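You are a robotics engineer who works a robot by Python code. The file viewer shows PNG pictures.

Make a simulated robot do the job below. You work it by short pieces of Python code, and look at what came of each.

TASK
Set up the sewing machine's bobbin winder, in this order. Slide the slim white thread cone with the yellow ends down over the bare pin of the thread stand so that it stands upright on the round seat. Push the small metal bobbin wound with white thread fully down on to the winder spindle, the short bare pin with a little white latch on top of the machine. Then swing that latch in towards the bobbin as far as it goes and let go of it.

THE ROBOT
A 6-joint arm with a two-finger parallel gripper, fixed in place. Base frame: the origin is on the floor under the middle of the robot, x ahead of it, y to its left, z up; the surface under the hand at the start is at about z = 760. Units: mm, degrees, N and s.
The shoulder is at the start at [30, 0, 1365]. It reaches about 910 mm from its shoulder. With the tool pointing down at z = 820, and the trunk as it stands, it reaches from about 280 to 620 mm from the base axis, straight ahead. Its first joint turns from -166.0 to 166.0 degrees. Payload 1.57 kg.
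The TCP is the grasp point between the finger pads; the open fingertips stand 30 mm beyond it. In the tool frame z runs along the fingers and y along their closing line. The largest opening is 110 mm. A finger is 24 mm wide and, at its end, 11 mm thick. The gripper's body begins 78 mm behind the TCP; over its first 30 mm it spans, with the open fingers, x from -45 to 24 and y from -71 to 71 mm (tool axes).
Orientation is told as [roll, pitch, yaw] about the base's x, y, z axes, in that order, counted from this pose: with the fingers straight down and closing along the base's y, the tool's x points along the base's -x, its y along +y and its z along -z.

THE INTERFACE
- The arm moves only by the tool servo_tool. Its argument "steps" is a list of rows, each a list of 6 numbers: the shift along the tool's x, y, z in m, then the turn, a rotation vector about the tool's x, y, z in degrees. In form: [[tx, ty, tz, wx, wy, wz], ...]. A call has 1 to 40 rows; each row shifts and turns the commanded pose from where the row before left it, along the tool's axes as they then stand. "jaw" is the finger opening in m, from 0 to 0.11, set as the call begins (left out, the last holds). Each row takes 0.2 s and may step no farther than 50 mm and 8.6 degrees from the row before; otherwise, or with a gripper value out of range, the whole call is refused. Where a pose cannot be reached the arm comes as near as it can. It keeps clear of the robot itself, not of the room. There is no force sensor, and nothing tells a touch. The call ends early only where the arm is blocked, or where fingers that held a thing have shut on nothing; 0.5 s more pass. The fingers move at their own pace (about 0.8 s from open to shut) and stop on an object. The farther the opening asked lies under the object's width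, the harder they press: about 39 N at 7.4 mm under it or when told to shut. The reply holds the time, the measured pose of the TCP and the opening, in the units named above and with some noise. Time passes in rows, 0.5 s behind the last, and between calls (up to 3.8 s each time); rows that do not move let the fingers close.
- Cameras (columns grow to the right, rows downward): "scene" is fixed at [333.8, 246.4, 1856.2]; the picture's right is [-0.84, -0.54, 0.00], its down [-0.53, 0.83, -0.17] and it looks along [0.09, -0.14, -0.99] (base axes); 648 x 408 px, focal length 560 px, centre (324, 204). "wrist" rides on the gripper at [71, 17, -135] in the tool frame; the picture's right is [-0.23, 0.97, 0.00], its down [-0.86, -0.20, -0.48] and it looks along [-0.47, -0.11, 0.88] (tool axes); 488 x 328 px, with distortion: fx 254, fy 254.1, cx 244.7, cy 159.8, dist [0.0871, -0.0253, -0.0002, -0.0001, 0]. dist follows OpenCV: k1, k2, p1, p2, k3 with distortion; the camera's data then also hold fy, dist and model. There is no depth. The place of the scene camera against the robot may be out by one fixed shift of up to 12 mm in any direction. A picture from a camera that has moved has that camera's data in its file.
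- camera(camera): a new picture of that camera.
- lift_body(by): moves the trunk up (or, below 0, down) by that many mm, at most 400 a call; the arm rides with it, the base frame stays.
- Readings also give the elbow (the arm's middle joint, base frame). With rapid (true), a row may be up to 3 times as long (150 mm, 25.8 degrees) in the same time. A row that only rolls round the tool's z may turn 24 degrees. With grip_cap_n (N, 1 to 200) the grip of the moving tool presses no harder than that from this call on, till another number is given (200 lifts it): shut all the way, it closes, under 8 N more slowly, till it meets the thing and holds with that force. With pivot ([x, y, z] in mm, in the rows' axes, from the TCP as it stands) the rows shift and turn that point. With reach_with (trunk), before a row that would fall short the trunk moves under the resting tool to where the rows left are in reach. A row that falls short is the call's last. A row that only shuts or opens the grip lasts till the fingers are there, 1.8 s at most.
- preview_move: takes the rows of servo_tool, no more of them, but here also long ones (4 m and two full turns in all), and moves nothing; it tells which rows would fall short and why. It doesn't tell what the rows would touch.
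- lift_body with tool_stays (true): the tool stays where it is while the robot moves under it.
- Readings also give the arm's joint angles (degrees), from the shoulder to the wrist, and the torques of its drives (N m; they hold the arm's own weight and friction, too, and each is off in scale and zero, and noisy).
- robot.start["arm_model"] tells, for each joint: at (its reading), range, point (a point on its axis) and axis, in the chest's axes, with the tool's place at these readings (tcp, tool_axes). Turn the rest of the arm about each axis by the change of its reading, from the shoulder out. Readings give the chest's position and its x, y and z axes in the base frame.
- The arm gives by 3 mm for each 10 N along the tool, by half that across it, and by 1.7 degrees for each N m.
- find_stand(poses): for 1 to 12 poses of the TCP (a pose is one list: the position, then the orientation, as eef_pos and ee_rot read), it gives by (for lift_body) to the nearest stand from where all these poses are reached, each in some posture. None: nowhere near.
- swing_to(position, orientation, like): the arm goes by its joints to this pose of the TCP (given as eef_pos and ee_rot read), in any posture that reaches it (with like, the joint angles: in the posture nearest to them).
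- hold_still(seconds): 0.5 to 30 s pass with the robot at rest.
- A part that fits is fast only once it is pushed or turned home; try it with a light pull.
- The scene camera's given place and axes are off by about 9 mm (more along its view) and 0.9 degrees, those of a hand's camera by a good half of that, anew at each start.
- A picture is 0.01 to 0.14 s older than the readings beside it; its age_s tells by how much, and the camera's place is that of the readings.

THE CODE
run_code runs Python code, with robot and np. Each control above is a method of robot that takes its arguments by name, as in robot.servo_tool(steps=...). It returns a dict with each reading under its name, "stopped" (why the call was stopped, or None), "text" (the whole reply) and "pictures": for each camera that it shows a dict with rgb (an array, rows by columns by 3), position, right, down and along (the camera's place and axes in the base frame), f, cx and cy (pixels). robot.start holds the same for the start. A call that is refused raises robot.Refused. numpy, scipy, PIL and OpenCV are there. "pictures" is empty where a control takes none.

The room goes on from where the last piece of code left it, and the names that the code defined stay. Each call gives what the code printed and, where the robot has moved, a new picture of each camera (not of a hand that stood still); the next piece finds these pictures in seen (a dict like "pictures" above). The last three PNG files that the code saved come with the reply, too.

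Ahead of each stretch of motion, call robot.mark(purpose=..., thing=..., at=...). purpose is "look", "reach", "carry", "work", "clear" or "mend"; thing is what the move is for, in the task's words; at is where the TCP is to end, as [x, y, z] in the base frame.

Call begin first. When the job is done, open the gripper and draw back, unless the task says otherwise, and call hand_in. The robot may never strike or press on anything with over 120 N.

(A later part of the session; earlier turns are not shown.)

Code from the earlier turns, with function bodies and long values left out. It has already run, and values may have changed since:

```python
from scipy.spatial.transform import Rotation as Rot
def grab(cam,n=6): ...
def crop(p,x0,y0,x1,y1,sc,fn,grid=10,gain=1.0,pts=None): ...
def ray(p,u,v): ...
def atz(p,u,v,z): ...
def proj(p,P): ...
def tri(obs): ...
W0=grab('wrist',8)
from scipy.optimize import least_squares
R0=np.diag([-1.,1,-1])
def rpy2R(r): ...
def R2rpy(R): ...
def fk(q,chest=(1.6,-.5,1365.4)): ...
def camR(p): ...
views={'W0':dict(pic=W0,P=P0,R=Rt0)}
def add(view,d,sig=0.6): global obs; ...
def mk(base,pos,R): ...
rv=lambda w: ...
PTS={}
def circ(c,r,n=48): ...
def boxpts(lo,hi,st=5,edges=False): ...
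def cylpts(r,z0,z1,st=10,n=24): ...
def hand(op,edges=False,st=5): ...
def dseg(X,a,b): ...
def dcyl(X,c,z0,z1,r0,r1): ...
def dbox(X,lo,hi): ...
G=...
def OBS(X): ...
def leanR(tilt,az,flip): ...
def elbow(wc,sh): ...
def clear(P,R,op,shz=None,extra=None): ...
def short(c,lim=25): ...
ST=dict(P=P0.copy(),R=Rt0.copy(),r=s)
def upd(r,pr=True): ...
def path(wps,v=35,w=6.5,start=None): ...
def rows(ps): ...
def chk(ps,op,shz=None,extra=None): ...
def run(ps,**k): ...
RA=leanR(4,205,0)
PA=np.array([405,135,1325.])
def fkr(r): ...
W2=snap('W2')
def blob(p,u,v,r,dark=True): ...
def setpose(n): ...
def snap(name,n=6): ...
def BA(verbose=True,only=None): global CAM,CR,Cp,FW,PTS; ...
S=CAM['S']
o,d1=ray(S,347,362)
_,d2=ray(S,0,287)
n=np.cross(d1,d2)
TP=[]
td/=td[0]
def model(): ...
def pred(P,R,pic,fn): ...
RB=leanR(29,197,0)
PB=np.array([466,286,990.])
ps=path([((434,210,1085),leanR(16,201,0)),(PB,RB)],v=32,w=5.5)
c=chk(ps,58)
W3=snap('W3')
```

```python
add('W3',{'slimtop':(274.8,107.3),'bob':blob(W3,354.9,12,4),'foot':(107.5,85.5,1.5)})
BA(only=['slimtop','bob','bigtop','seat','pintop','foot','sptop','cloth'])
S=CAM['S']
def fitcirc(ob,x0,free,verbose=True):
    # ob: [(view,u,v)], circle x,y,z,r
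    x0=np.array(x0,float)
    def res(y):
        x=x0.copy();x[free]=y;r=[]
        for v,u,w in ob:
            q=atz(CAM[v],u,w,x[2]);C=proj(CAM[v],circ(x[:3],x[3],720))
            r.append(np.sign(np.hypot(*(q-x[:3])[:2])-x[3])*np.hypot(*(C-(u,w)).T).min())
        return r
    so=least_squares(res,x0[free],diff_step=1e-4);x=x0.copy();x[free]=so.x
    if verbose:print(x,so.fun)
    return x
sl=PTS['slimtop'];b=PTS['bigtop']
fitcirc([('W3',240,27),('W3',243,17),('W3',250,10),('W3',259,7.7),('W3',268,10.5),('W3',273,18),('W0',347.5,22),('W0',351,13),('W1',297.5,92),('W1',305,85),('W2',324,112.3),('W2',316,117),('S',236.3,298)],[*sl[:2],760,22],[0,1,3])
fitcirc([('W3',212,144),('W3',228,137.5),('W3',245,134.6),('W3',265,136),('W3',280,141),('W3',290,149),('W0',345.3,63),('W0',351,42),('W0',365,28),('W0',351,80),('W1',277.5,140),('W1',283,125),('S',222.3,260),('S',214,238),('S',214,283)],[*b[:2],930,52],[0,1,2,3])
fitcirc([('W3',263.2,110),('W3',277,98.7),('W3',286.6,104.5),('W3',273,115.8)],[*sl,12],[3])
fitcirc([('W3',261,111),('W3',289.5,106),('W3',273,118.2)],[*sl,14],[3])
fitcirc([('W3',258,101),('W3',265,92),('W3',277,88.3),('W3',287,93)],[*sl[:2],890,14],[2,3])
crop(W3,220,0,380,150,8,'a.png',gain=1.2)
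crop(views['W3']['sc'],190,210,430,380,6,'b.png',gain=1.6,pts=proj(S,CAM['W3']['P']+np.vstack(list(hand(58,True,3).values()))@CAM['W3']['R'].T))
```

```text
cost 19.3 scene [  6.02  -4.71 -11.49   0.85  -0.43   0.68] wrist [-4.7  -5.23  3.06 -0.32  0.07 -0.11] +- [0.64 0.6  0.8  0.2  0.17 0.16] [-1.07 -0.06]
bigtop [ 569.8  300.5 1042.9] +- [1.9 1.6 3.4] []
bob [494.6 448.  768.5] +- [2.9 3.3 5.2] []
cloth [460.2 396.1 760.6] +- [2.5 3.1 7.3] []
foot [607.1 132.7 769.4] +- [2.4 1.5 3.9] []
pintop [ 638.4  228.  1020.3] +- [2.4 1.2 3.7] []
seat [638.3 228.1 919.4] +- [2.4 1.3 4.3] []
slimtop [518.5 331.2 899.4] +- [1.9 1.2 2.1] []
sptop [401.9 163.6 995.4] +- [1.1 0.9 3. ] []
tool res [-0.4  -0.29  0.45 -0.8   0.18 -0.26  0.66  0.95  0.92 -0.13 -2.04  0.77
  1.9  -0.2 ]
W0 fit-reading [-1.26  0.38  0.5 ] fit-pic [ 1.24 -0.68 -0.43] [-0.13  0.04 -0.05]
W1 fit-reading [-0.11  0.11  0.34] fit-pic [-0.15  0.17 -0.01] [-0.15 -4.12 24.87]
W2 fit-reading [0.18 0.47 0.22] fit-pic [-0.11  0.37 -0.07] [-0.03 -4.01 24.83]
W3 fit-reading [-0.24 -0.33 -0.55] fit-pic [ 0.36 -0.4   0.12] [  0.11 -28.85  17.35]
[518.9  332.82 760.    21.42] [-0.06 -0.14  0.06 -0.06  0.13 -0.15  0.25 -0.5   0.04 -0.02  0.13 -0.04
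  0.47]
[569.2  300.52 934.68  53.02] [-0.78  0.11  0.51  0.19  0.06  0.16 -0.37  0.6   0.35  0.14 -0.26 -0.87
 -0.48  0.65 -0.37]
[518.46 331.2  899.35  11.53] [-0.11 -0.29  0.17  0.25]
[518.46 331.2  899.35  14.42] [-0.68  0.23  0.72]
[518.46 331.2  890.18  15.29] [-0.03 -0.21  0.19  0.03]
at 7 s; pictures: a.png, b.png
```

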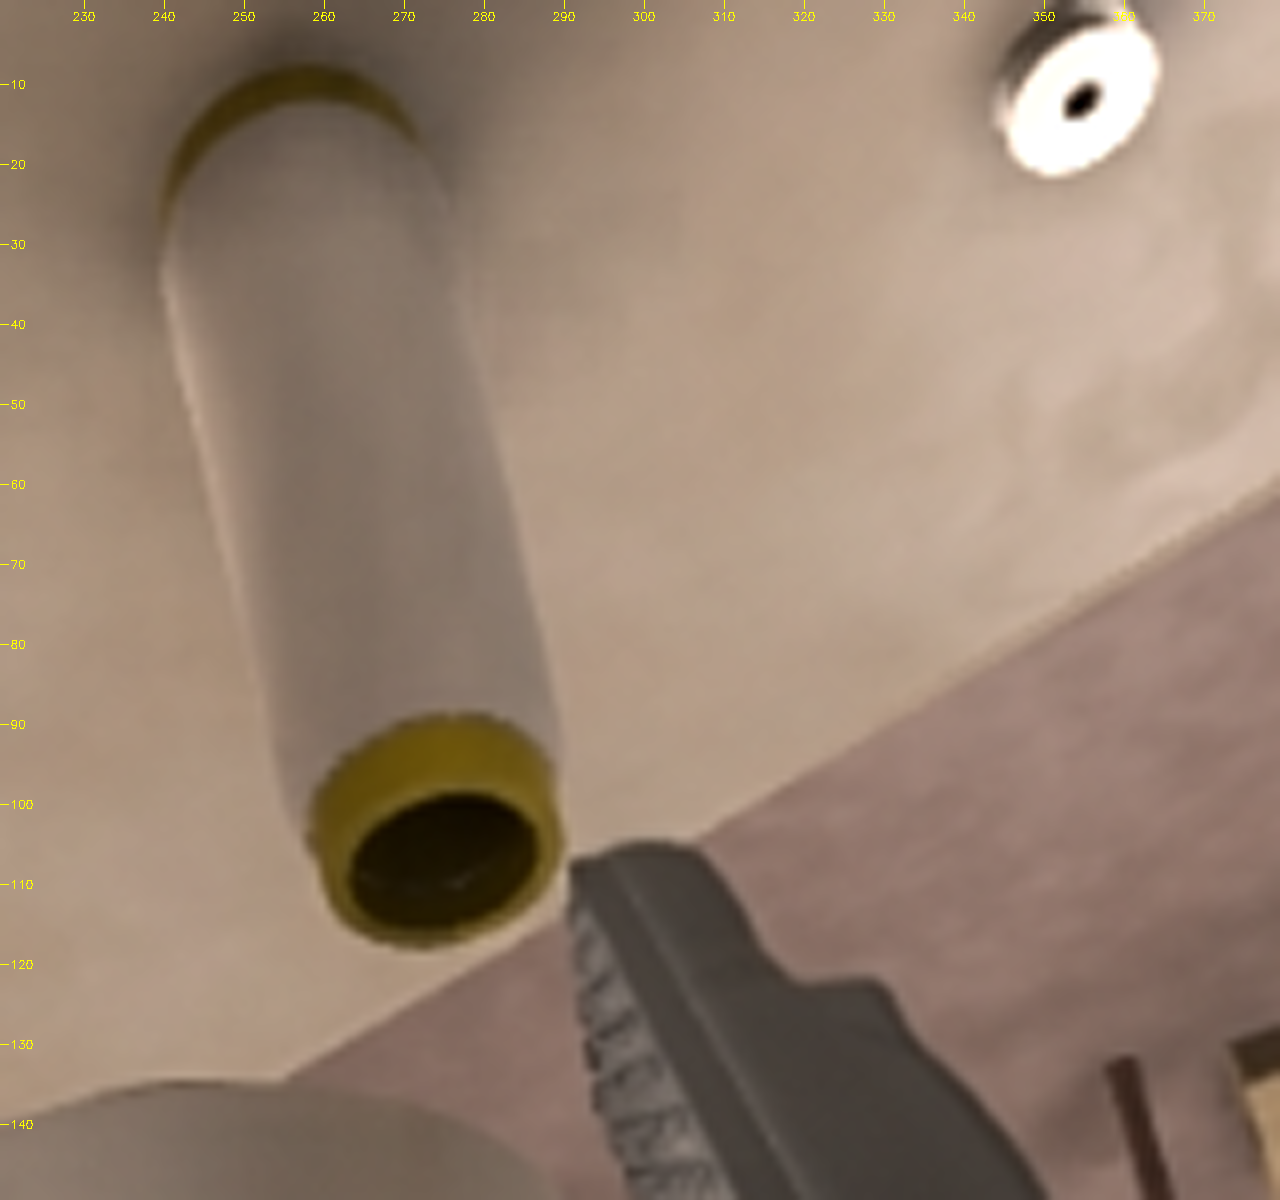

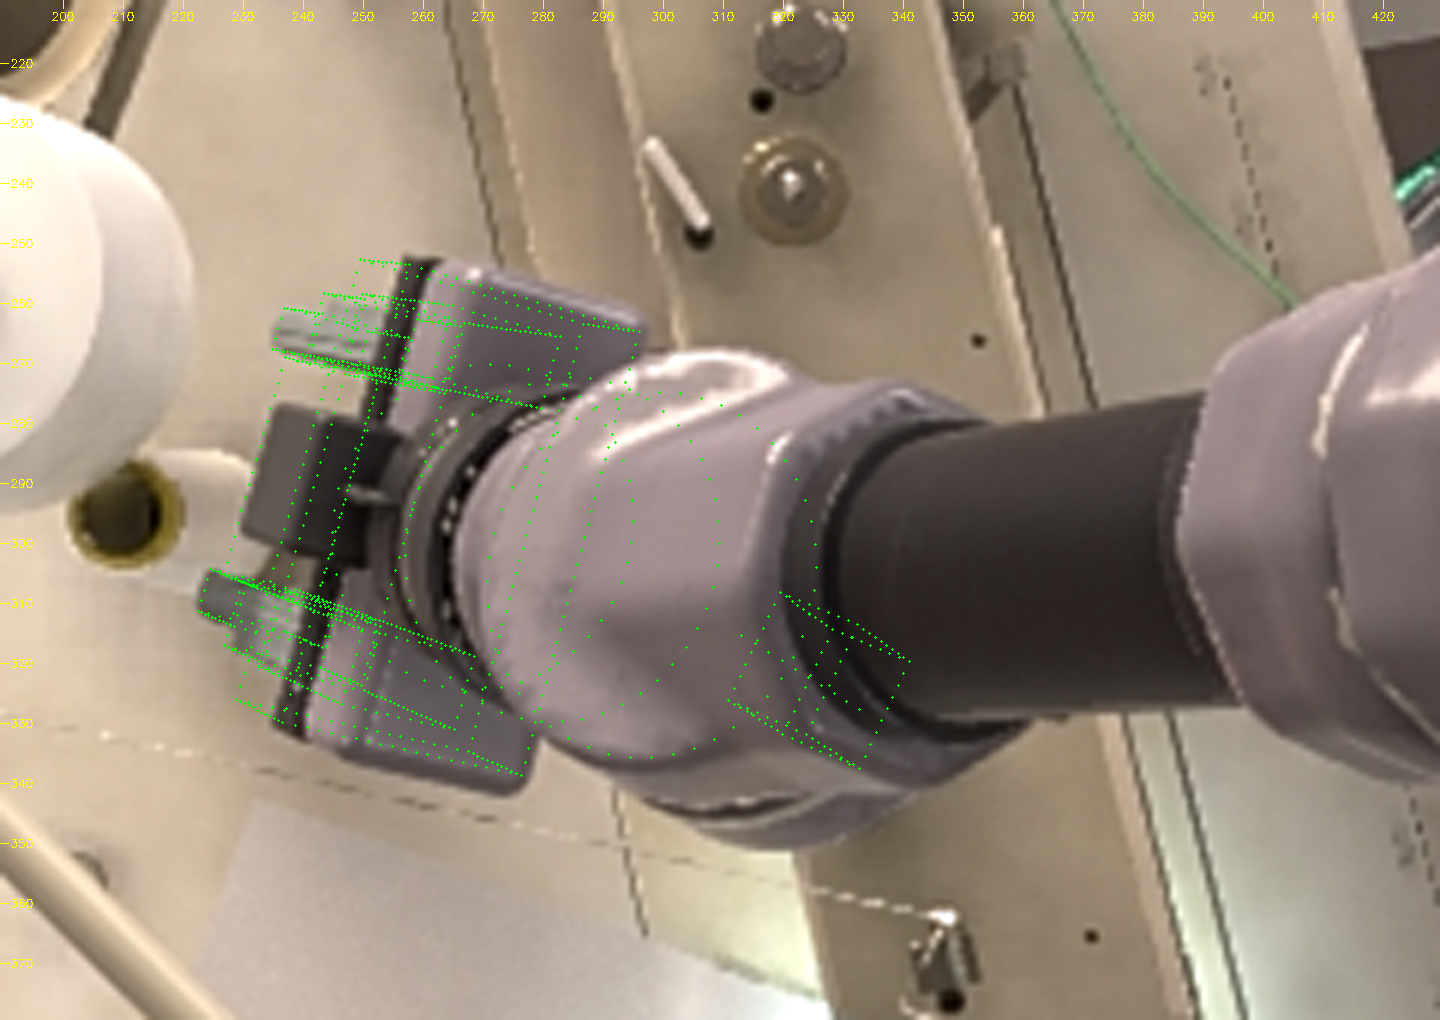

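```python
_hc={}
def hand(op,edges=False,st=4):
    if (op,edges,st) in _hc: return _hc[(op,edges,st)]
    h=op/2;parts={}
    f=np.vstack([boxpts((-12,h,5),(12,h+11,30),st,edges),boxpts((-12.5,h,-30),(12.5,h+16,5),st,edges),boxpts((-13.5,h,-90),(13.5,h+16.5,-30),st,edges)])
    parts['fing']=np.vstack([f,f*[1,-1,1]])
    parts['body']=np.vstack([boxpts((-25,-54,-90),(25,54,-78),st,edges),boxpts((-27,-55,-115),(27,55,-90),st,edges),boxpts((-45,-15,-112),(-24,15,-78),st,edges)])
    parts['neck']=cylpts(36,-110,-200,st=45 if edges else 10,n=48 if edges else 24)
    c=boxpts((-13,-13,-22),(13,13,0),st,edges)@CR.T+np.array([68,13,-134])
    parts['cam']=np.vstack([c,np.linspace([80,18,-152],[35,8,-175],10)])
    _hc[(op,edges,st)]=parts
    return parts
G.update(big=(569.5,300.5),pole=(607,132.7),pin=(638.3,228),slim=(518.6,331.8),seatz=920,bigz=1031,mz=980,H=139)
def OBS(X):
    return {'big':np.minimum.reduce([dcyl(X,G['big'],932,G['bigz'],53.2,49.5),dcyl(X,G['big'],914,932,46,49),dcyl(X,G['big'],900,1043,18,18)]),
     'pole':dseg(X,(*G['pole'],760),(*G['pole'],1400))-8,
     'mach':np.minimum.reduce([dbox(X,(-120,-85,760),(480,0,G['mz'])),dbox(X,(0,-85,760),(140,35,945)),dbox(X,(140,-85,760),(200,42,930)),dcyl(X,(315,268),970,1003,26,26),dcyl(X,(276,295),970,1020,10,10)]),
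     'lamp':np.minimum.reduce([dseg(X,a,b)-8 for a,b in zip(G['lamp'][:-1],G['lamp'][1:])]),
     'over':np.minimum.reduce([dseg(X,a+(1380,),b+(1380,))-6 for a,b in [((607,134),(640,228)),((607,134),(570,301)),((570,301),(278,355)),((278,355),(730,427))]]),
     'thread':dseg(X,*G['thr']),'thread2':dseg(X,(570,301,1370),(535,338,1010))}
for tilt in (28,32,35):
  for gh,dep in ((112,18),(104,18),(96,18)):
    print('tilt',tilt,gh,dep)
    for az in (190,197,204):
        R=leanR(tilt,az,0);P=np.array([*G['slim'],760+gh])-dep*R[:,2]
        print('   pick',az,short(clear(P,R,52,1176)))
    for az in (175,190,200):
        R=leanR(tilt,az,0);P=np.array([*G['pin'],920+gh])-dep*R[:,2]
        print('   place',az,short(clear(P,R,46,1176)),short(clear(P+[0,0,112],R,36,1176)))
```

```text
tilt 28 112 18
   pick 190 {'big': (4, 'body'), 'thread': (-30, 'fore')}
   pick 197 {'big': (2, 'fing'), 'thread': (-15, 'fore')}
   pick 204 {'big': (-2, 'fing'), 'mach': (19, 'cam'), 'thread': (0, 'fore')}
   place 175 {'big': (16, 'fing')} {'over': (11, 'wrist'), 'thread2': (23, 'body')}
   place 190 {'big': (11, 'fing')} {'over': (15, 'wrist')}
   place 200 {'big': (10, 'fing'), 'pole': (16, 'body')} {'pole': (16, 'body'), 'over': (14, 'wrist')}
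tilt 28 104 18
   pick 190 {'big': (4, 'body'), 'thread': (-28, 'fore')}
   pick 197 {'big': (2, 'body'), 'thread': (-14, 'fore')}
   pick 204 {'big': (0, 'fing'), 'mach': (19, 'cam'), 'thread': (1, 'fore')}
   place 175 {'big': (12, 'fing')} {'over': (13, 'fore'), 'thread2': (24, 'body')}
   place 190 {'big': (8, 'fing')} {'over': (19, 'wrist')}
   place 200 {'big': (7, 'fing'), 'pole': (16, 'body')} {'pole': (16, 'body'), 'over': (18, 'wrist')}
tilt 28 96 18
   pick 190 {'big': (4, 'body'), 'thread': (-26, 'fore')}
   pick 197 {'big': (2, 'body'), 'mach': (21, 'cam'), 'thread': (-12, 'fore')}
   pick 204 {'big': (0, 'body'), 'mach': (16, 'cam'), 'thread': (2, 'fore')}
   place 175 {'big': (9, 'fing')} {'over': (15, 'fore')}
   place 190 {'big': (6, 'fing')} {'over': (21, 'fore')}
   place 200 {'big': (6, 'fing'), 'pole': (16, 'body')} {'pole': (16, 'body'), 'over': (20, 'fore')}
tilt 32 112 18
   pick 190 {'big': (9, 'fing'), 'thread': (-31, 'fore')}
   pick 197 {'big': (4, 'fing'), 'mach': (22, 'cam'), 'thread': (-15, 'fore')}
   pick 204 {'big': (1, 'fing'), 'mach': (13, 'cam'), 'thread': (2, 'fore')}
   place 175 {'big': (15, 'fing')} {'over': (20, 'fore'), 'thread2': (23, 'body')}
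   place 190 {'big': (10, 'fing')} {}
   place 200 {'big': (9, 'fing'), 'pole': (16, 'body')} {'pole': (16, 'body')}
tilt 32 104 18
   pick 190 {'big': (11, 'body'), 'thread': (-31, 'fore')}
   pick 197 {'big': (8, 'fing'), 'mach': (22, 'cam'), 'thread': (-14, 'fore')}
   pick 204 {'big': (3, 'fing'), 'mach': (13, 'cam'), 'thread': (2, 'fore')}
   place 175 {'big': (11, 'fing')} {'over': (22, 'fore'), 'thread2': (24, 'body')}
   place 190 {'big': (7, 'fing')} {}
   place 200 {'big': (7, 'fing'), 'pole': (16, 'body')} {'pole': (16, 'body')}
tilt 32 96 18
   pick 190 {'big': (10, 'body'), 'thread': (-28, 'fore')}
   pick 197 {'big': (8, 'body'), 'mach': (18, 'cam'), 'thread': (-13, 'fore')}
   pick 204 {'big': (6, 'body'), 'mach': (6, 'cam'), 'thread': (4, 'fore')}
   place 175 {'big': (7, 'fing')} {}
   place 190 {'big': (5, 'fing')} {}
   place 200 {'big': (6, 'fing'), 'pole': (16, 'body')} {'pole': (16, 'body')}
tilt 35 112 18
   pick 190 {'big': (11, 'fing'), 'thread': (-33, 'fore')}
   pick 197 {'big': (7, 'fing'), 'mach': (17, 'cam'), 'thread': (-14, 'fore')}
   pick 204 {'big': (2, 'fing'), 'mach': (8, 'cam'), 'thread': (4, 'fore')}
   place 175 {'big': (14, 'fing')} {'over': (23, 'fore'), 'thread2': (23, 'body')}
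   place 190 {'big': (10, 'fing')} {}
   place 200 {'big': (9, 'fing'), 'pole': (16, 'body')} {'pole': (16, 'body')}
tilt 35 104 18
   pick 190 {'big': (15, 'fing'), 'mach': (24, 'body'), 'thread': (-32, 'fore')}
   pick 197 {'big': (10, 'fing'), 'mach': (17, 'cam'), 'thread': (-14, 'fore')}
   pick 204 {'big': (6, 'fing'), 'mach': (7, 'cam'), 'thread': (4, 'fore')}
   place 175 {'big': (10, 'fing')} {'thread2': (24, 'body')}
   place 190 {'big': (6, 'fing')} {}
   place 200 {'big': (7, 'fing'), 'pole': (16, 'body')} {'pole': (16, 'body')}
tilt 35 96 18
   pick 190 {'big': (15, 'body'), 'mach': (20, 'body'), 'thread': (-29, 'fore')}
   pick 197 {'big': (13, 'body'), 'mach': (17, 'cam'), 'thread': (-13, 'fore')}
   pick 204 {'big': (10, 'fing'), 'mach': (2, 'cam'), 'thread': (5, 'fore')}
   place 175 {'big': (6, 'fing')} {}
   place 190 {'big': (3, 'fing')} {}
   place 200 {'big': (5, 'fing'), 'pole': (16, 'body')} {'pole': (16, 'body')}
at 7 s; pictures: none, as the robot has not moved
```

```python
tilt,gh,dep=35,105,18
RG=leanR(tilt,197,0);PG=np.array([*G['slim'],760+gh])-dep*RG[:,2];print(PG)
conew=np.vstack([circ([*G['slim'],760+h],np.interp(h,[0,10,128,130,139],[21.5,22.5,17.7,15.3,14.5]),24) for h in list(np.arange(0,129,8))+[139]])
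coneT=(conew-PG)@RG
def score(P,R,op,extra):
    c=clear(P,R,op,1176,extra)
    if extra is None:
        c['slim']=(round(float(dcyl(P+hand(op)['fing']@R.T,G['slim'],760,899,23,17).min()))+6,'')
    return min([v[0] for k,v in c.items() if k!='thread']+[(c['thread'][0]+45)/2.2]),c
for extra,op,dzs in ((None,52,(0,15,30,45,60,80)),(coneT,36,(10,25,40,60,90,120,150,190))):
    for dz in dzs:
        best=max(((score(PG+[dx,dy,dz],RG,op,extra)[0]-0.02*np.hypot(dx,dy),dx,dy) for dx in range(-64,1,4) for dy in range(-48,13,4)))
        print(dz,best,short(score(PG+[best[1],best[2],dz],RG,op,extra)[1]))
```

```text
[508.73 328.78 879.74]
0 (np.float64(11.92), -4, 0) {'big': (14, 'fing'), 'mach': (15, 'cam'), 'thread': (-16, 'fore'), 'slim': (12, '')}
15 (np.float64(8.821114561800016), -8, -4) {'big': (9, 'fing'), 'mach': (9, 'cam'), 'thread': (-10, 'fore'), 'slim': (12, '')}
30 (np.float64(5.670151549950587), -16, 4) {'big': (6, 'fing'), 'mach': (7, 'cam'), 'thread': (-20, 'wrist'), 'slim': (6, '')}
45 (np.float64(6.390738151530887), -28, 12) {'big': (10, 'fing'), 'mach': (7, 'cam'), 'thread': (-23, 'wrist'), 'slim': (7, '')}
60 (np.float64(6.776235316737732), -60, 12) {'mach': (8, 'cam'), 'thread': (3, 'cam')}
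80 (np.float64(17.010454649851763), -48, 12) {'big': (20, 'fing'), 'mach': (18, 'cam'), 'thread': (2, 'cam')}
10 (np.float64(11.565199605368345), -12, 4) {'big': (13, 'held'), 'mach': (12, 'cam'), 'thread': (-19, 'fore')}
25 (np.float64(9.642229123600034), -16, 8) {'big': (11, 'fing'), 'mach': (10, 'cam'), 'thread': (-23, 'wrist')}
40 (np.float64(8.099707321763685), -24, 12) {'big': (13, 'fing'), 'mach': (9, 'cam'), 'thread': (-26, 'wrist')}
60 (np.float64(7.390738151530887), -28, 12) {'big': (9, 'fing'), 'mach': (8, 'cam'), 'thread': (-13, 'wrist')}
90 (np.float64(22.888604480844016), -48, -28) {'mach': (24, 'cam'), 'thread': (10, 'neck')}
120 (np.float64(23.642354980121826), -48, -48) {'thread': (10, 'body')}
150 (np.float64(23.642354980121826), -48, -48) {'thread': (10, 'body')}
190 (np.float64(31.19052291028884), -60, -48) {}
at 7 s; pictures: none, as the robot has not moved
```

```python
e1=atz(S,283.8,179.6,979);e2=atz(S,333.6,405,979);mu=(e2-e1)/np.linalg.norm(e2-e1);mv=np.array([mu[1],-mu[0],0]);print(e1,mu)
print([(atz(CAM['W2'],*q,978)-e1)@mv for q in [(240,138),(320,86.5),(400,40),(460,3)]])
RG=leanR(34,192,0);PG=np.array([*G['slim'],760+gh])-dep*RG[:,2];print(PG,short(clear(PG,RG,52,1176)))
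coneT=(conew-PG)@RG
rng=np.random.default_rng(0)
def evalp(ps,op,extra):
    v=np.array([score(P,R,op,extra)[0] for P,R in ps],float);Ln=sum(np.linalg.norm(a[0]-b[0])+100*Rot.from_matrix(a[1].T@b[1]).magnitude() for a,b in zip(ps[:-1],ps[1:]))
    return -2*np.log(np.exp(-np.minimum(v,25)/2).mean())-0.04*Ln,v
def opt(mkp,x,sig,op,extra,n=250):
    x=np.array(x,float);best=evalp(mkp(x),op,extra)[0]
    for i in range(n):
        y=x+rng.normal(size=len(x))*sig*(rng.random(len(x))<.4);e=evalp(mkp(y),op,extra)[0]
        if e>best:best,x=e,y
    print(x,evalp(mkp(x),op,extra)[1],chk(mkp(x),op,1176,extra));return x
wp=lambda x:[(PG+x[i:i+3],leanR(x[i+3],x[i+4],0)) for i in range(0,len(x),5)]
import time;t=time.time()
xin=opt(lambda x:path(wp(x)+[(PG,RG)],v=8,w=2),[-34,-8,65,30,193,-16,-3,22,33,192],np.array([3,3,3,1,1.5]*2),52,None)
print(time.time()-t)
```

```text
[504.96 111.77 979.  ] [-0.7   0.71  0.  ]
[np.float64(2.3721487937621206), np.float64(-2.2612935772743943), np.float64(-0.9021547715424119), np.float64(-1.8679618089441143)]
[508.75 329.71 879.92] {'big': (13, 'fing'), 'thread': (-27, 'fore')}
[-37.14  -1.79  63.74  28.6  191.93 -14.1   -5.65  24.15  29.95 192.36] [23.64 25.   24.   21.36 20.   18.   16.   15.   15.   15.91 13.64 11.
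 10.45 10.91 11.82 11.   10.    8.64  8.18] {'big': (12, 'fing', 13), 'pole': (160, 'fing', 0), 'mach': (11, 'cam', 11), 'lamp': (50, 'cam', 10), 'over': (92, 'fore', 7), 'thread': (-27, 'fore', 18), 'thread2': (45, 'body', 14)}
30.027713298797607
at 7 s; pictures: none, as the robot has not moved
```

```python
wi=wp(xin)
ps=path(wi[:1],v=16,w=3);print(robot.preview_move(steps=rows(path(wi+[(PG,RG)],v=16,w=3)))['text'],wi[0][0],R2rpy(wi[0][1]))
run(ps,jaw=0.054)
W4=snap('W4')
def model():
    b=G['big'];sl=G['slim'];pn=G['pin']
    return np.vstack([circ([*b,1043],17),circ([*b,G['bigz']],49),circ([*b,935],53),circ([*sl,760+G['H']],11.5),circ([*sl,760],21.5),circ([*pn,927],47),circ([*pn,920],33),np.linspace([*pn,920],[*pn,1020],20),circ(PTS['bob'],12,20),np.linspace([*G['pole'],760],[*G['pole'],1100],30)])
crop(W4,90,0,420,230,5,'a.png',gain=1.2,pts=proj(CAM['W4'],model()))
```

```text
every row is in reach [471.61 327.92 943.66] [  0.   -28.6   11.93]
clock: 8.0
eef_pos: [473.0, 326.2, 942.9]
ee_rot: [-0.1, -28.5, 11.9]
grip_width: 54.3
joint angles: [-42.6, 41.1, 0.0, 108.1, -72.3, 17.7, 90.2]
joint torques: [-0.47, -19.89, -0.72, -5.07, -0.14, -0.19, -0.02]
elbow: [216.5, 171.4, 1410.4]
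joints allow a turn about the tool's z of: [80.0, -260.0]
trunk travel left (down, up): [-168.0, 422.0]
chest position: [0.4, 0.3, 1176.7]
chest axes: [[1.0, 0.0, 0.0], [0.0, 1.0, -0.0001], [0.0, 0.0001, 1.0]]
pose from picture [472.71 326.3  941.96] [ -0.2  -28.41  11.94]
at 8 s; pictures: scene, wrist, a.png
```

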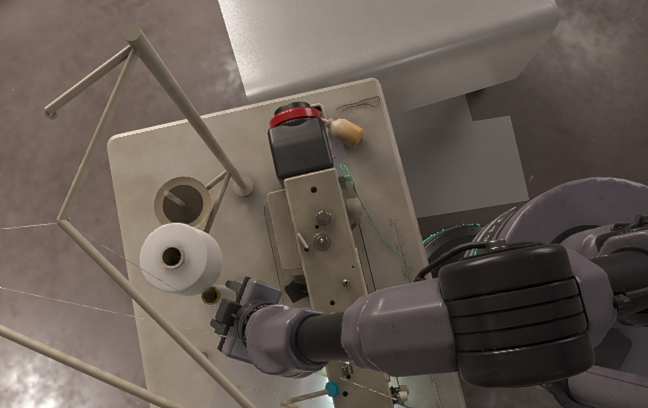

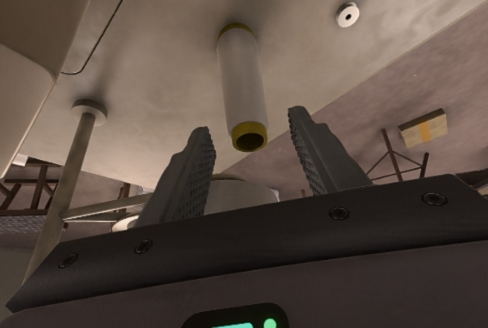

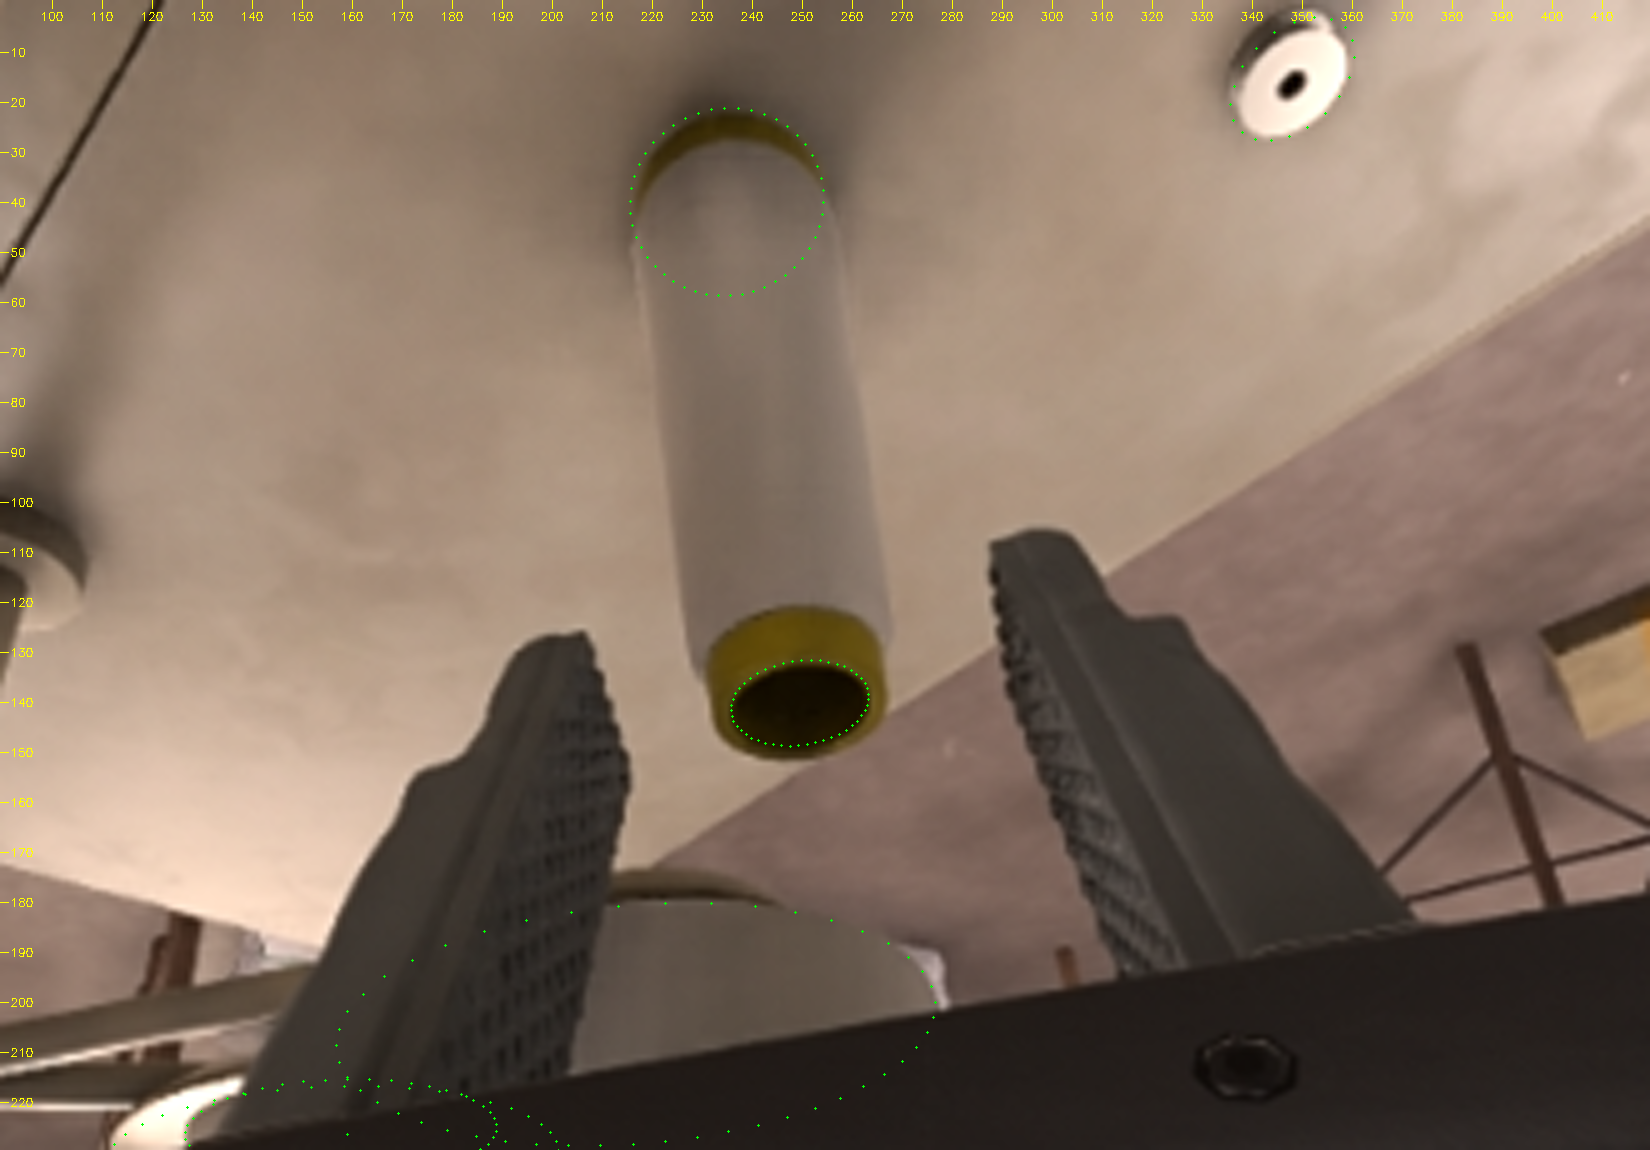

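```python
def comp(c,a,b): # c * a^-1 * b
    return (c[0]+c[1]@a[1].T@(b[0]-a[0]), c[1]@a[1].T@b[1])
rd=lambda n:(views[n]['Pr'],views[n]['Rr'])
CMD=(np.array([520.6,74.,1303.5]),R0.copy())
CMD=comp(CMD,rd('W0'),(PA,RA));print(CMD[0]-CAM['W1']['P']);CMD=(CMD[0]-[0,0,190],CMD[1]);print(CMD[0]-CAM['W2']['P'])
CMD=comp(CMD,rd('W2'),(PB,RB));print(CMD[0]-CAM['W3']['P'],R2rpy(CMD[1]));CMD=comp(CMD,rd('W3'),wi[0]);print(CMD[0]-CAM['W4']['P'],R2rpy(CMD[1]))
def run(ps,**k):
    global CMD
    r=upd(robot.servo_tool(steps=rows(ps),**k));CMD=comp(CMD,ps[0],ps[-1])
    print('meas-target',ST['P']-ps[-1][0],' meas-persistent cmd',ST['P']-CMD[0]);return r
ps=path([wi[1],(PG,RG)],v=9,w=2)
r=run(ps)
d=(np.array([*G['slim'],760+gh])-ST['P'])@ST['R'];print('cone axis in tool',d)
W5=snap('W5')
crop(W5,90,0,420,230,5,'a.png',gain=1.2,pts=proj(CAM['W5'],model()))
if r['stopped'] is None and abs(d[1])<1.8 and abs(d[0])<4:
    upd(robot.servo_tool(steps=[[0]*6],jaw=0.0,grip_cap_n=22))
```

```text
[0.01 1.55 0.37]
[-0.58  1.39  0.48]
[ 1.24 -0.64  1.33] [  0.11 -29.03  17.25]
[0.01 0.64 2.  ] [ -0.08 -28.74  11.77]
clock: 10.4
eef_pos: [509.1, 328.4, 881.3]
ee_rot: [0.0, -34.1, 11.9]
grip_width: 54.3
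joint angles: [-41.0, 52.3, 0.0, 103.2, -115.0, 19.6, 130.9]
joint torques: [0.1, -20.99, -0.75, -4.89, -0.19, 0.29, 0.05]
elbow: [250.2, 192.6, 1359.5]
joints allow a turn about the tool's z of: [40.0, -300.0]
trunk travel left (down, up): [-168.0, 422.0]
chest position: [0.3, 0.2, 1176.7]
chest axes: [[1.0, 0.0, 0.0001], [0.0, 1.0, 0.0], [-0.0001, 0.0, 1.0]]
meas-target [ 0.35 -1.31  1.38]  meas-persistent cmd [ 0.23 -2.   -0.3 ]
cone axis in tool [ 0.86  1.37 19.1 ]
pose from picture [509.04 329.49 880.34] [ -0.07 -33.9   11.69]
clock: 11.5
eef_pos: [510.2, 328.6, 882.7]
ee_rot: [0.0, -34.2, 11.7]
grip_width: 37.9
joint angles: [-41.1, 52.4, 0.0, 103.1, -115.4, 19.7, 131.3]
joint torques: [-0.52, -21.5, -0.83, -4.54, -0.21, 0.3, 0.05]
elbow: [250.2, 192.6, 1359.5]
joints allow a turn about the tool's z of: [40.0, -300.0]
trunk travel left (down, up): [-168.0, 422.0]
chest position: [0.4, 0.2, 1176.7]
chest axes: [[1.0, 0.0, 0.0], [0.0, 1.0, 0.0], [0.0, 0.0, 1.0]]
at 12 s; pictures: scene, wrist, a.png
```

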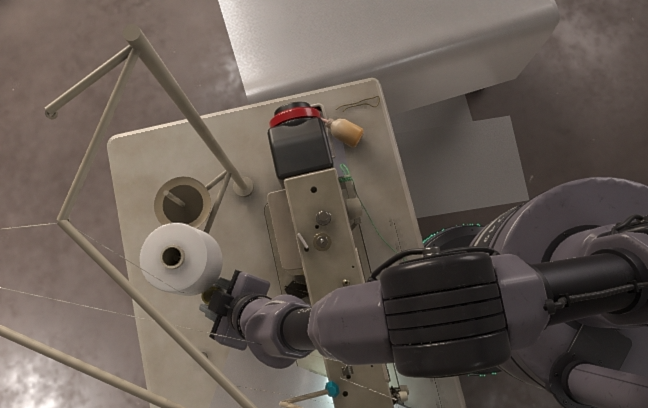

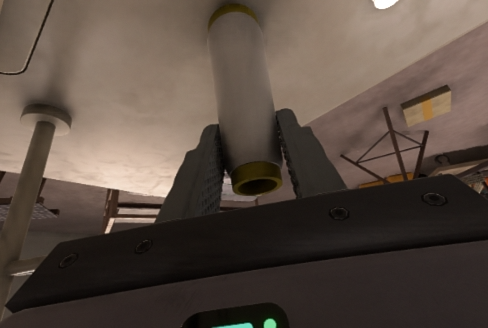

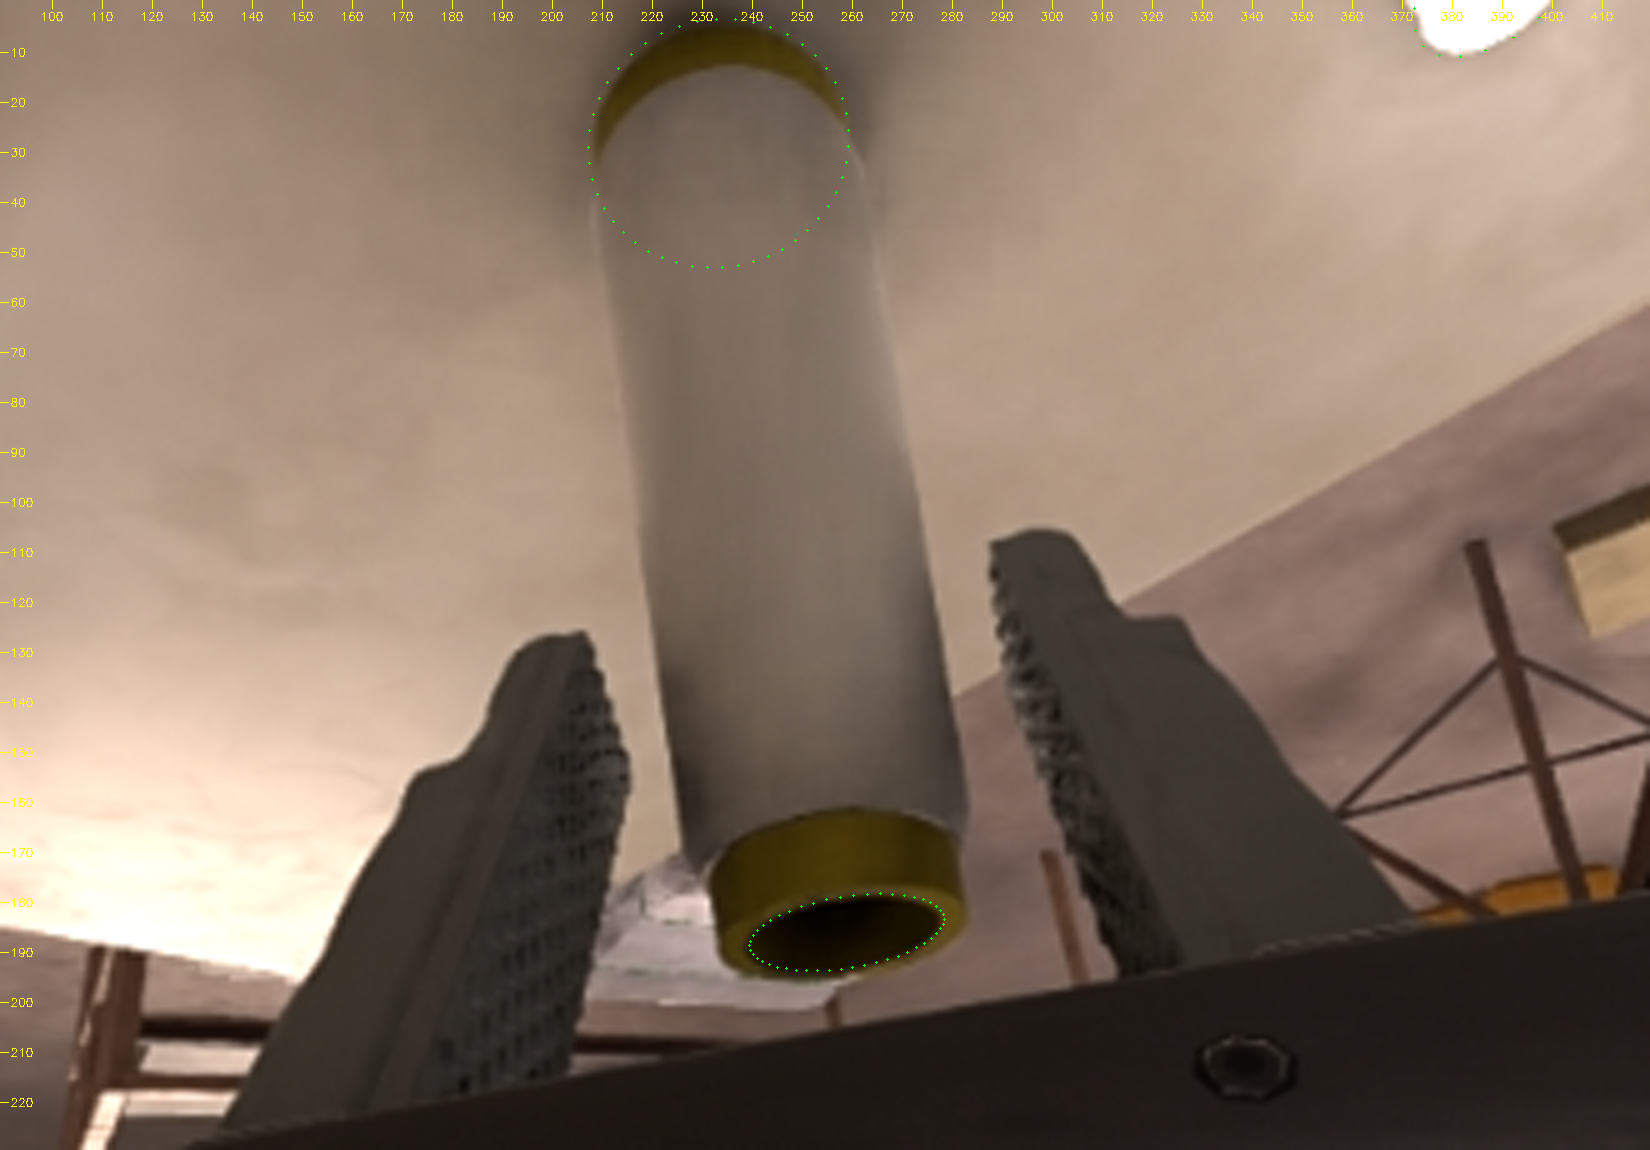

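```python
W6=snap('W6')
add('W4',{'slimtop':(249.8,140.6),'bob':blob(W4,347.8,16.2,4.5)});add('W5',{'slimtop':(259.2,186.3)})
OBS0=OBS
def OBS(X):
    d=OBS0(X);d['pin']=np.minimum.reduce([dseg(X,(*G['pin'],920),(*G['pin'],1017))-4,dcyl(X,G['pin'],905,919,48,48),dseg(X,(*G['pole'],908),(*G['big'],908))-7]);return d
coneT=(conew-ST['P'])@ST['R']
RP=leanR(34.1,180,0)
cb=(np.array([*G['slim'],760])-ST['P'])@ST['R'];cb[1]=0.5;print('cone base in tool',cb)
PO=np.array([*G['pin'],1036])-RP@cb;print(PO)
def mkout(x): return path(wp(x)+[(PO+[-75,4,-6],leanR(34,184,0)),(PO,RP)],v=14,w=2.5)
xout=opt(mkout,[-14,0,22,31,192,-40,-5,70,29,192,-42,-45,150,30,191,-10,-80,230,32,188],np.array([3,3,3,.7,1]*4),38,coneT,n=220)
def ik(P,R,q0,chest=None):
    chest=np.array(chest if chest is not None else ST['r']['chest position']);idx=[0,1,3,4,5,6]
    def res(y):
        q=np.zeros(7);q[idx]=y;p,r,_=fk(q,chest);return np.r_[p-P,200*Rot.from_matrix(r@R.T).as_rotvec()]
    so=least_squares(res,np.array(q0)[idx]);q=np.zeros(7);q[idx]=so.x;return q,so.cost
def jpath(ps,q=None,chest=None,every=1):
    q=ST['r']['joint angles'] if q is None else q
    for i,(P,R) in enumerate(ps):
        q,c=ik(P,R,q,chest)
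        if i%every==0 or i==len(ps)-1: print(P.round(),q.round(),round(c,1))
    return q
jpath(mkout(xout),every=2)
```

```text
pose from picture [508.57 329.2  881.25] [ -0.12 -34.11  11.93]
cone base in tool [ 61.63   0.5  106.47]
[ 629.64  227.5  1158.72]
[ -10.93   -3.88   19.16   30.52  190.74  -28.63  -12.22   64.51   30.09
  189.09  -24.44  -42.66  144.8    29.61  189.14   -9.5  -101.36  229.09
   30.06  186.84] [ 8.64  8.18  8.    9.   10.   12.    8.    8.    9.    9.   10.   10.
 10.   10.   12.   15.   19.   23.   26.   27.   25.   20.   12.    4.
 -1.   -1.    1.    3.    7.   14.   20.   24.  ] {'big': (-1, 'held', 24), 'pole': (32, 'body', 31), 'mach': (12, 'cam', 4), 'lamp': (49, 'cam', 4), 'over': (35, 'fore', 31), 'thread': (-27, 'fore', 1), 'thread2': (28, 'body', 28), 'pin': (15, 'held', 29)}
[510. 329. 883.] [ -41.   52.    0.  103. -116.   20.  132.] 0.0
[498. 326. 899.] [-41.  49.   0. 104. -94.  17. 112.] 0.0
[485. 322. 923.] [-42.  45.   0. 107. -87.  18. 106.] 0.0
[480. 316. 949.] [-42.  41.   0. 109. -79.  19.  98.] 0.0
[481. 309. 974.] [-41.  37.   0. 110. -70.  20.  87.] 0.0
[ 482.  298. 1000.] [-40.  33.   0. 111. -61.  21.  77.] 0.0
[ 484.  287. 1025.] [-39.  29.   0. 111. -54.  22.  67.] 0.0
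[ 487.  271. 1048.] [-37.  26.   0. 112. -48.  23.  59.] 0.0
[ 490.  251. 1071.] [-34.  22.   0. 113. -43.  25.  51.] 0.0
[ 494.  234. 1092.] [-32.  19.   0. 113. -39.  27.  45.] 0.0
[ 501.  228. 1112.] [-32.  18.   0. 111. -36.  30.  40.] 0.0
[ 518.  230. 1133.] [-31.  18.   0. 107. -37.  33.  39.] 0.0
[ 544.  231. 1149.] [-30.  20.   0. 102. -37.  35.  38.] 0.0
[ 568.  231. 1155.] [-29.  23.   0.  97. -37.  37.  36.] 0.0
[ 594.  230. 1157.] [-28.  26.   0.  90. -36.  40.  33.] 0.0
[ 623.  228. 1159.] [-26.  30.   0.  83. -35.  43.  30.] 0.0
[ 630.  228. 1159.] [-26.  31.   0.  82. -35.  44.  30.] 0.0
at 12 s; pictures: none, as the robot has not moved
```

```python
ps=path([(PG+[-12,-2,19],leanR(31.5,191,0)),(PG+[-31,-9,64],leanR(30,189.5,0)),(PG+[-30,-42,145],leanR(30,189,0)),((497,243,1120),leanR(31,187,0)),((552,219,1170),leanR(33,184,0)),(PO,RP)],v=14,w=2.5)
# slow in the narrow part, faster in the open
ps=[ps[i] for i in list(range(0,9))+list(range(10,len(ps)-2,2))+[len(ps)-2,len(ps)-1]]
c=chk(ps,38,None,coneT);print(len(ps),c,evalp(ps,38,coneT)[1]);pv=robot.preview_move(steps=rows(ps))['text'];print(pv)
assert min(v[0] for k,v in c.items() if k!='thread')>=7 and 'every row' in pv
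robot.mark(purpose='carry',thing='slim white thread cone with the yellow ends',at=[629.6,227.5,1043])
run(ps)
W7=snap('W7')
crop(W7,130,0,370,200,6,'a.png',gain=1.2,pts=proj(CAM['W7'],model()))
crop(views['W7']['sc'],100,110,280,260,7,'b.png',gain=1.2)
```

```text
22 {'big': (10, 'held', 1), 'pole': (31, 'body', 20), 'mach': (12, 'cam', 4), 'lamp': (46, 'cam', 4), 'over': (35, 'fore', 21), 'thread': (-27, 'fore', 1), 'thread2': (31, 'body', 21), 'pin': (21, 'held', 19)} [ 8.64  8.18 10.    8.18 10.45 15.   10.   10.   11.   14.   15.   16.
 16.   17.   17.   14.   15.   18.   19.   21.   22.   24.  ]
every row is in reach
clock: 16.4
eef_pos: [629.3, 228.2, 1157.2]
ee_rot: [0.2, -34.0, -0.1]
grip_width: 37.9
joint angles: [-26.2, 31.5, 0.0, 81.5, -34.8, 44.3, 29.4]
joint torques: [-0.72, -20.27, -0.81, -8.2, -0.33, -0.73, 0.01]
elbow: [220.0, 93.1, 1447.2]
joints allow a turn about the tool's z of: [140.0, -200.0]
trunk travel left (down, up): [-168.0, 422.0]
chest position: [0.6, 0.2, 1176.7]
chest axes: [[1.0, 0.0, -0.0001], [0.0, 1.0, 0.0], [0.0001, 0.0, 1.0]]
meas-target [-0.34  0.7  -1.52]  meas-persistent cmd [ 0.83 -1.35 -0.43]
pose from picture [ 629.41  228.32 1156.68] [  0.14 -33.94  -0.01]
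at 16 s; pictures: scene, wrist, a.png, b.png
```

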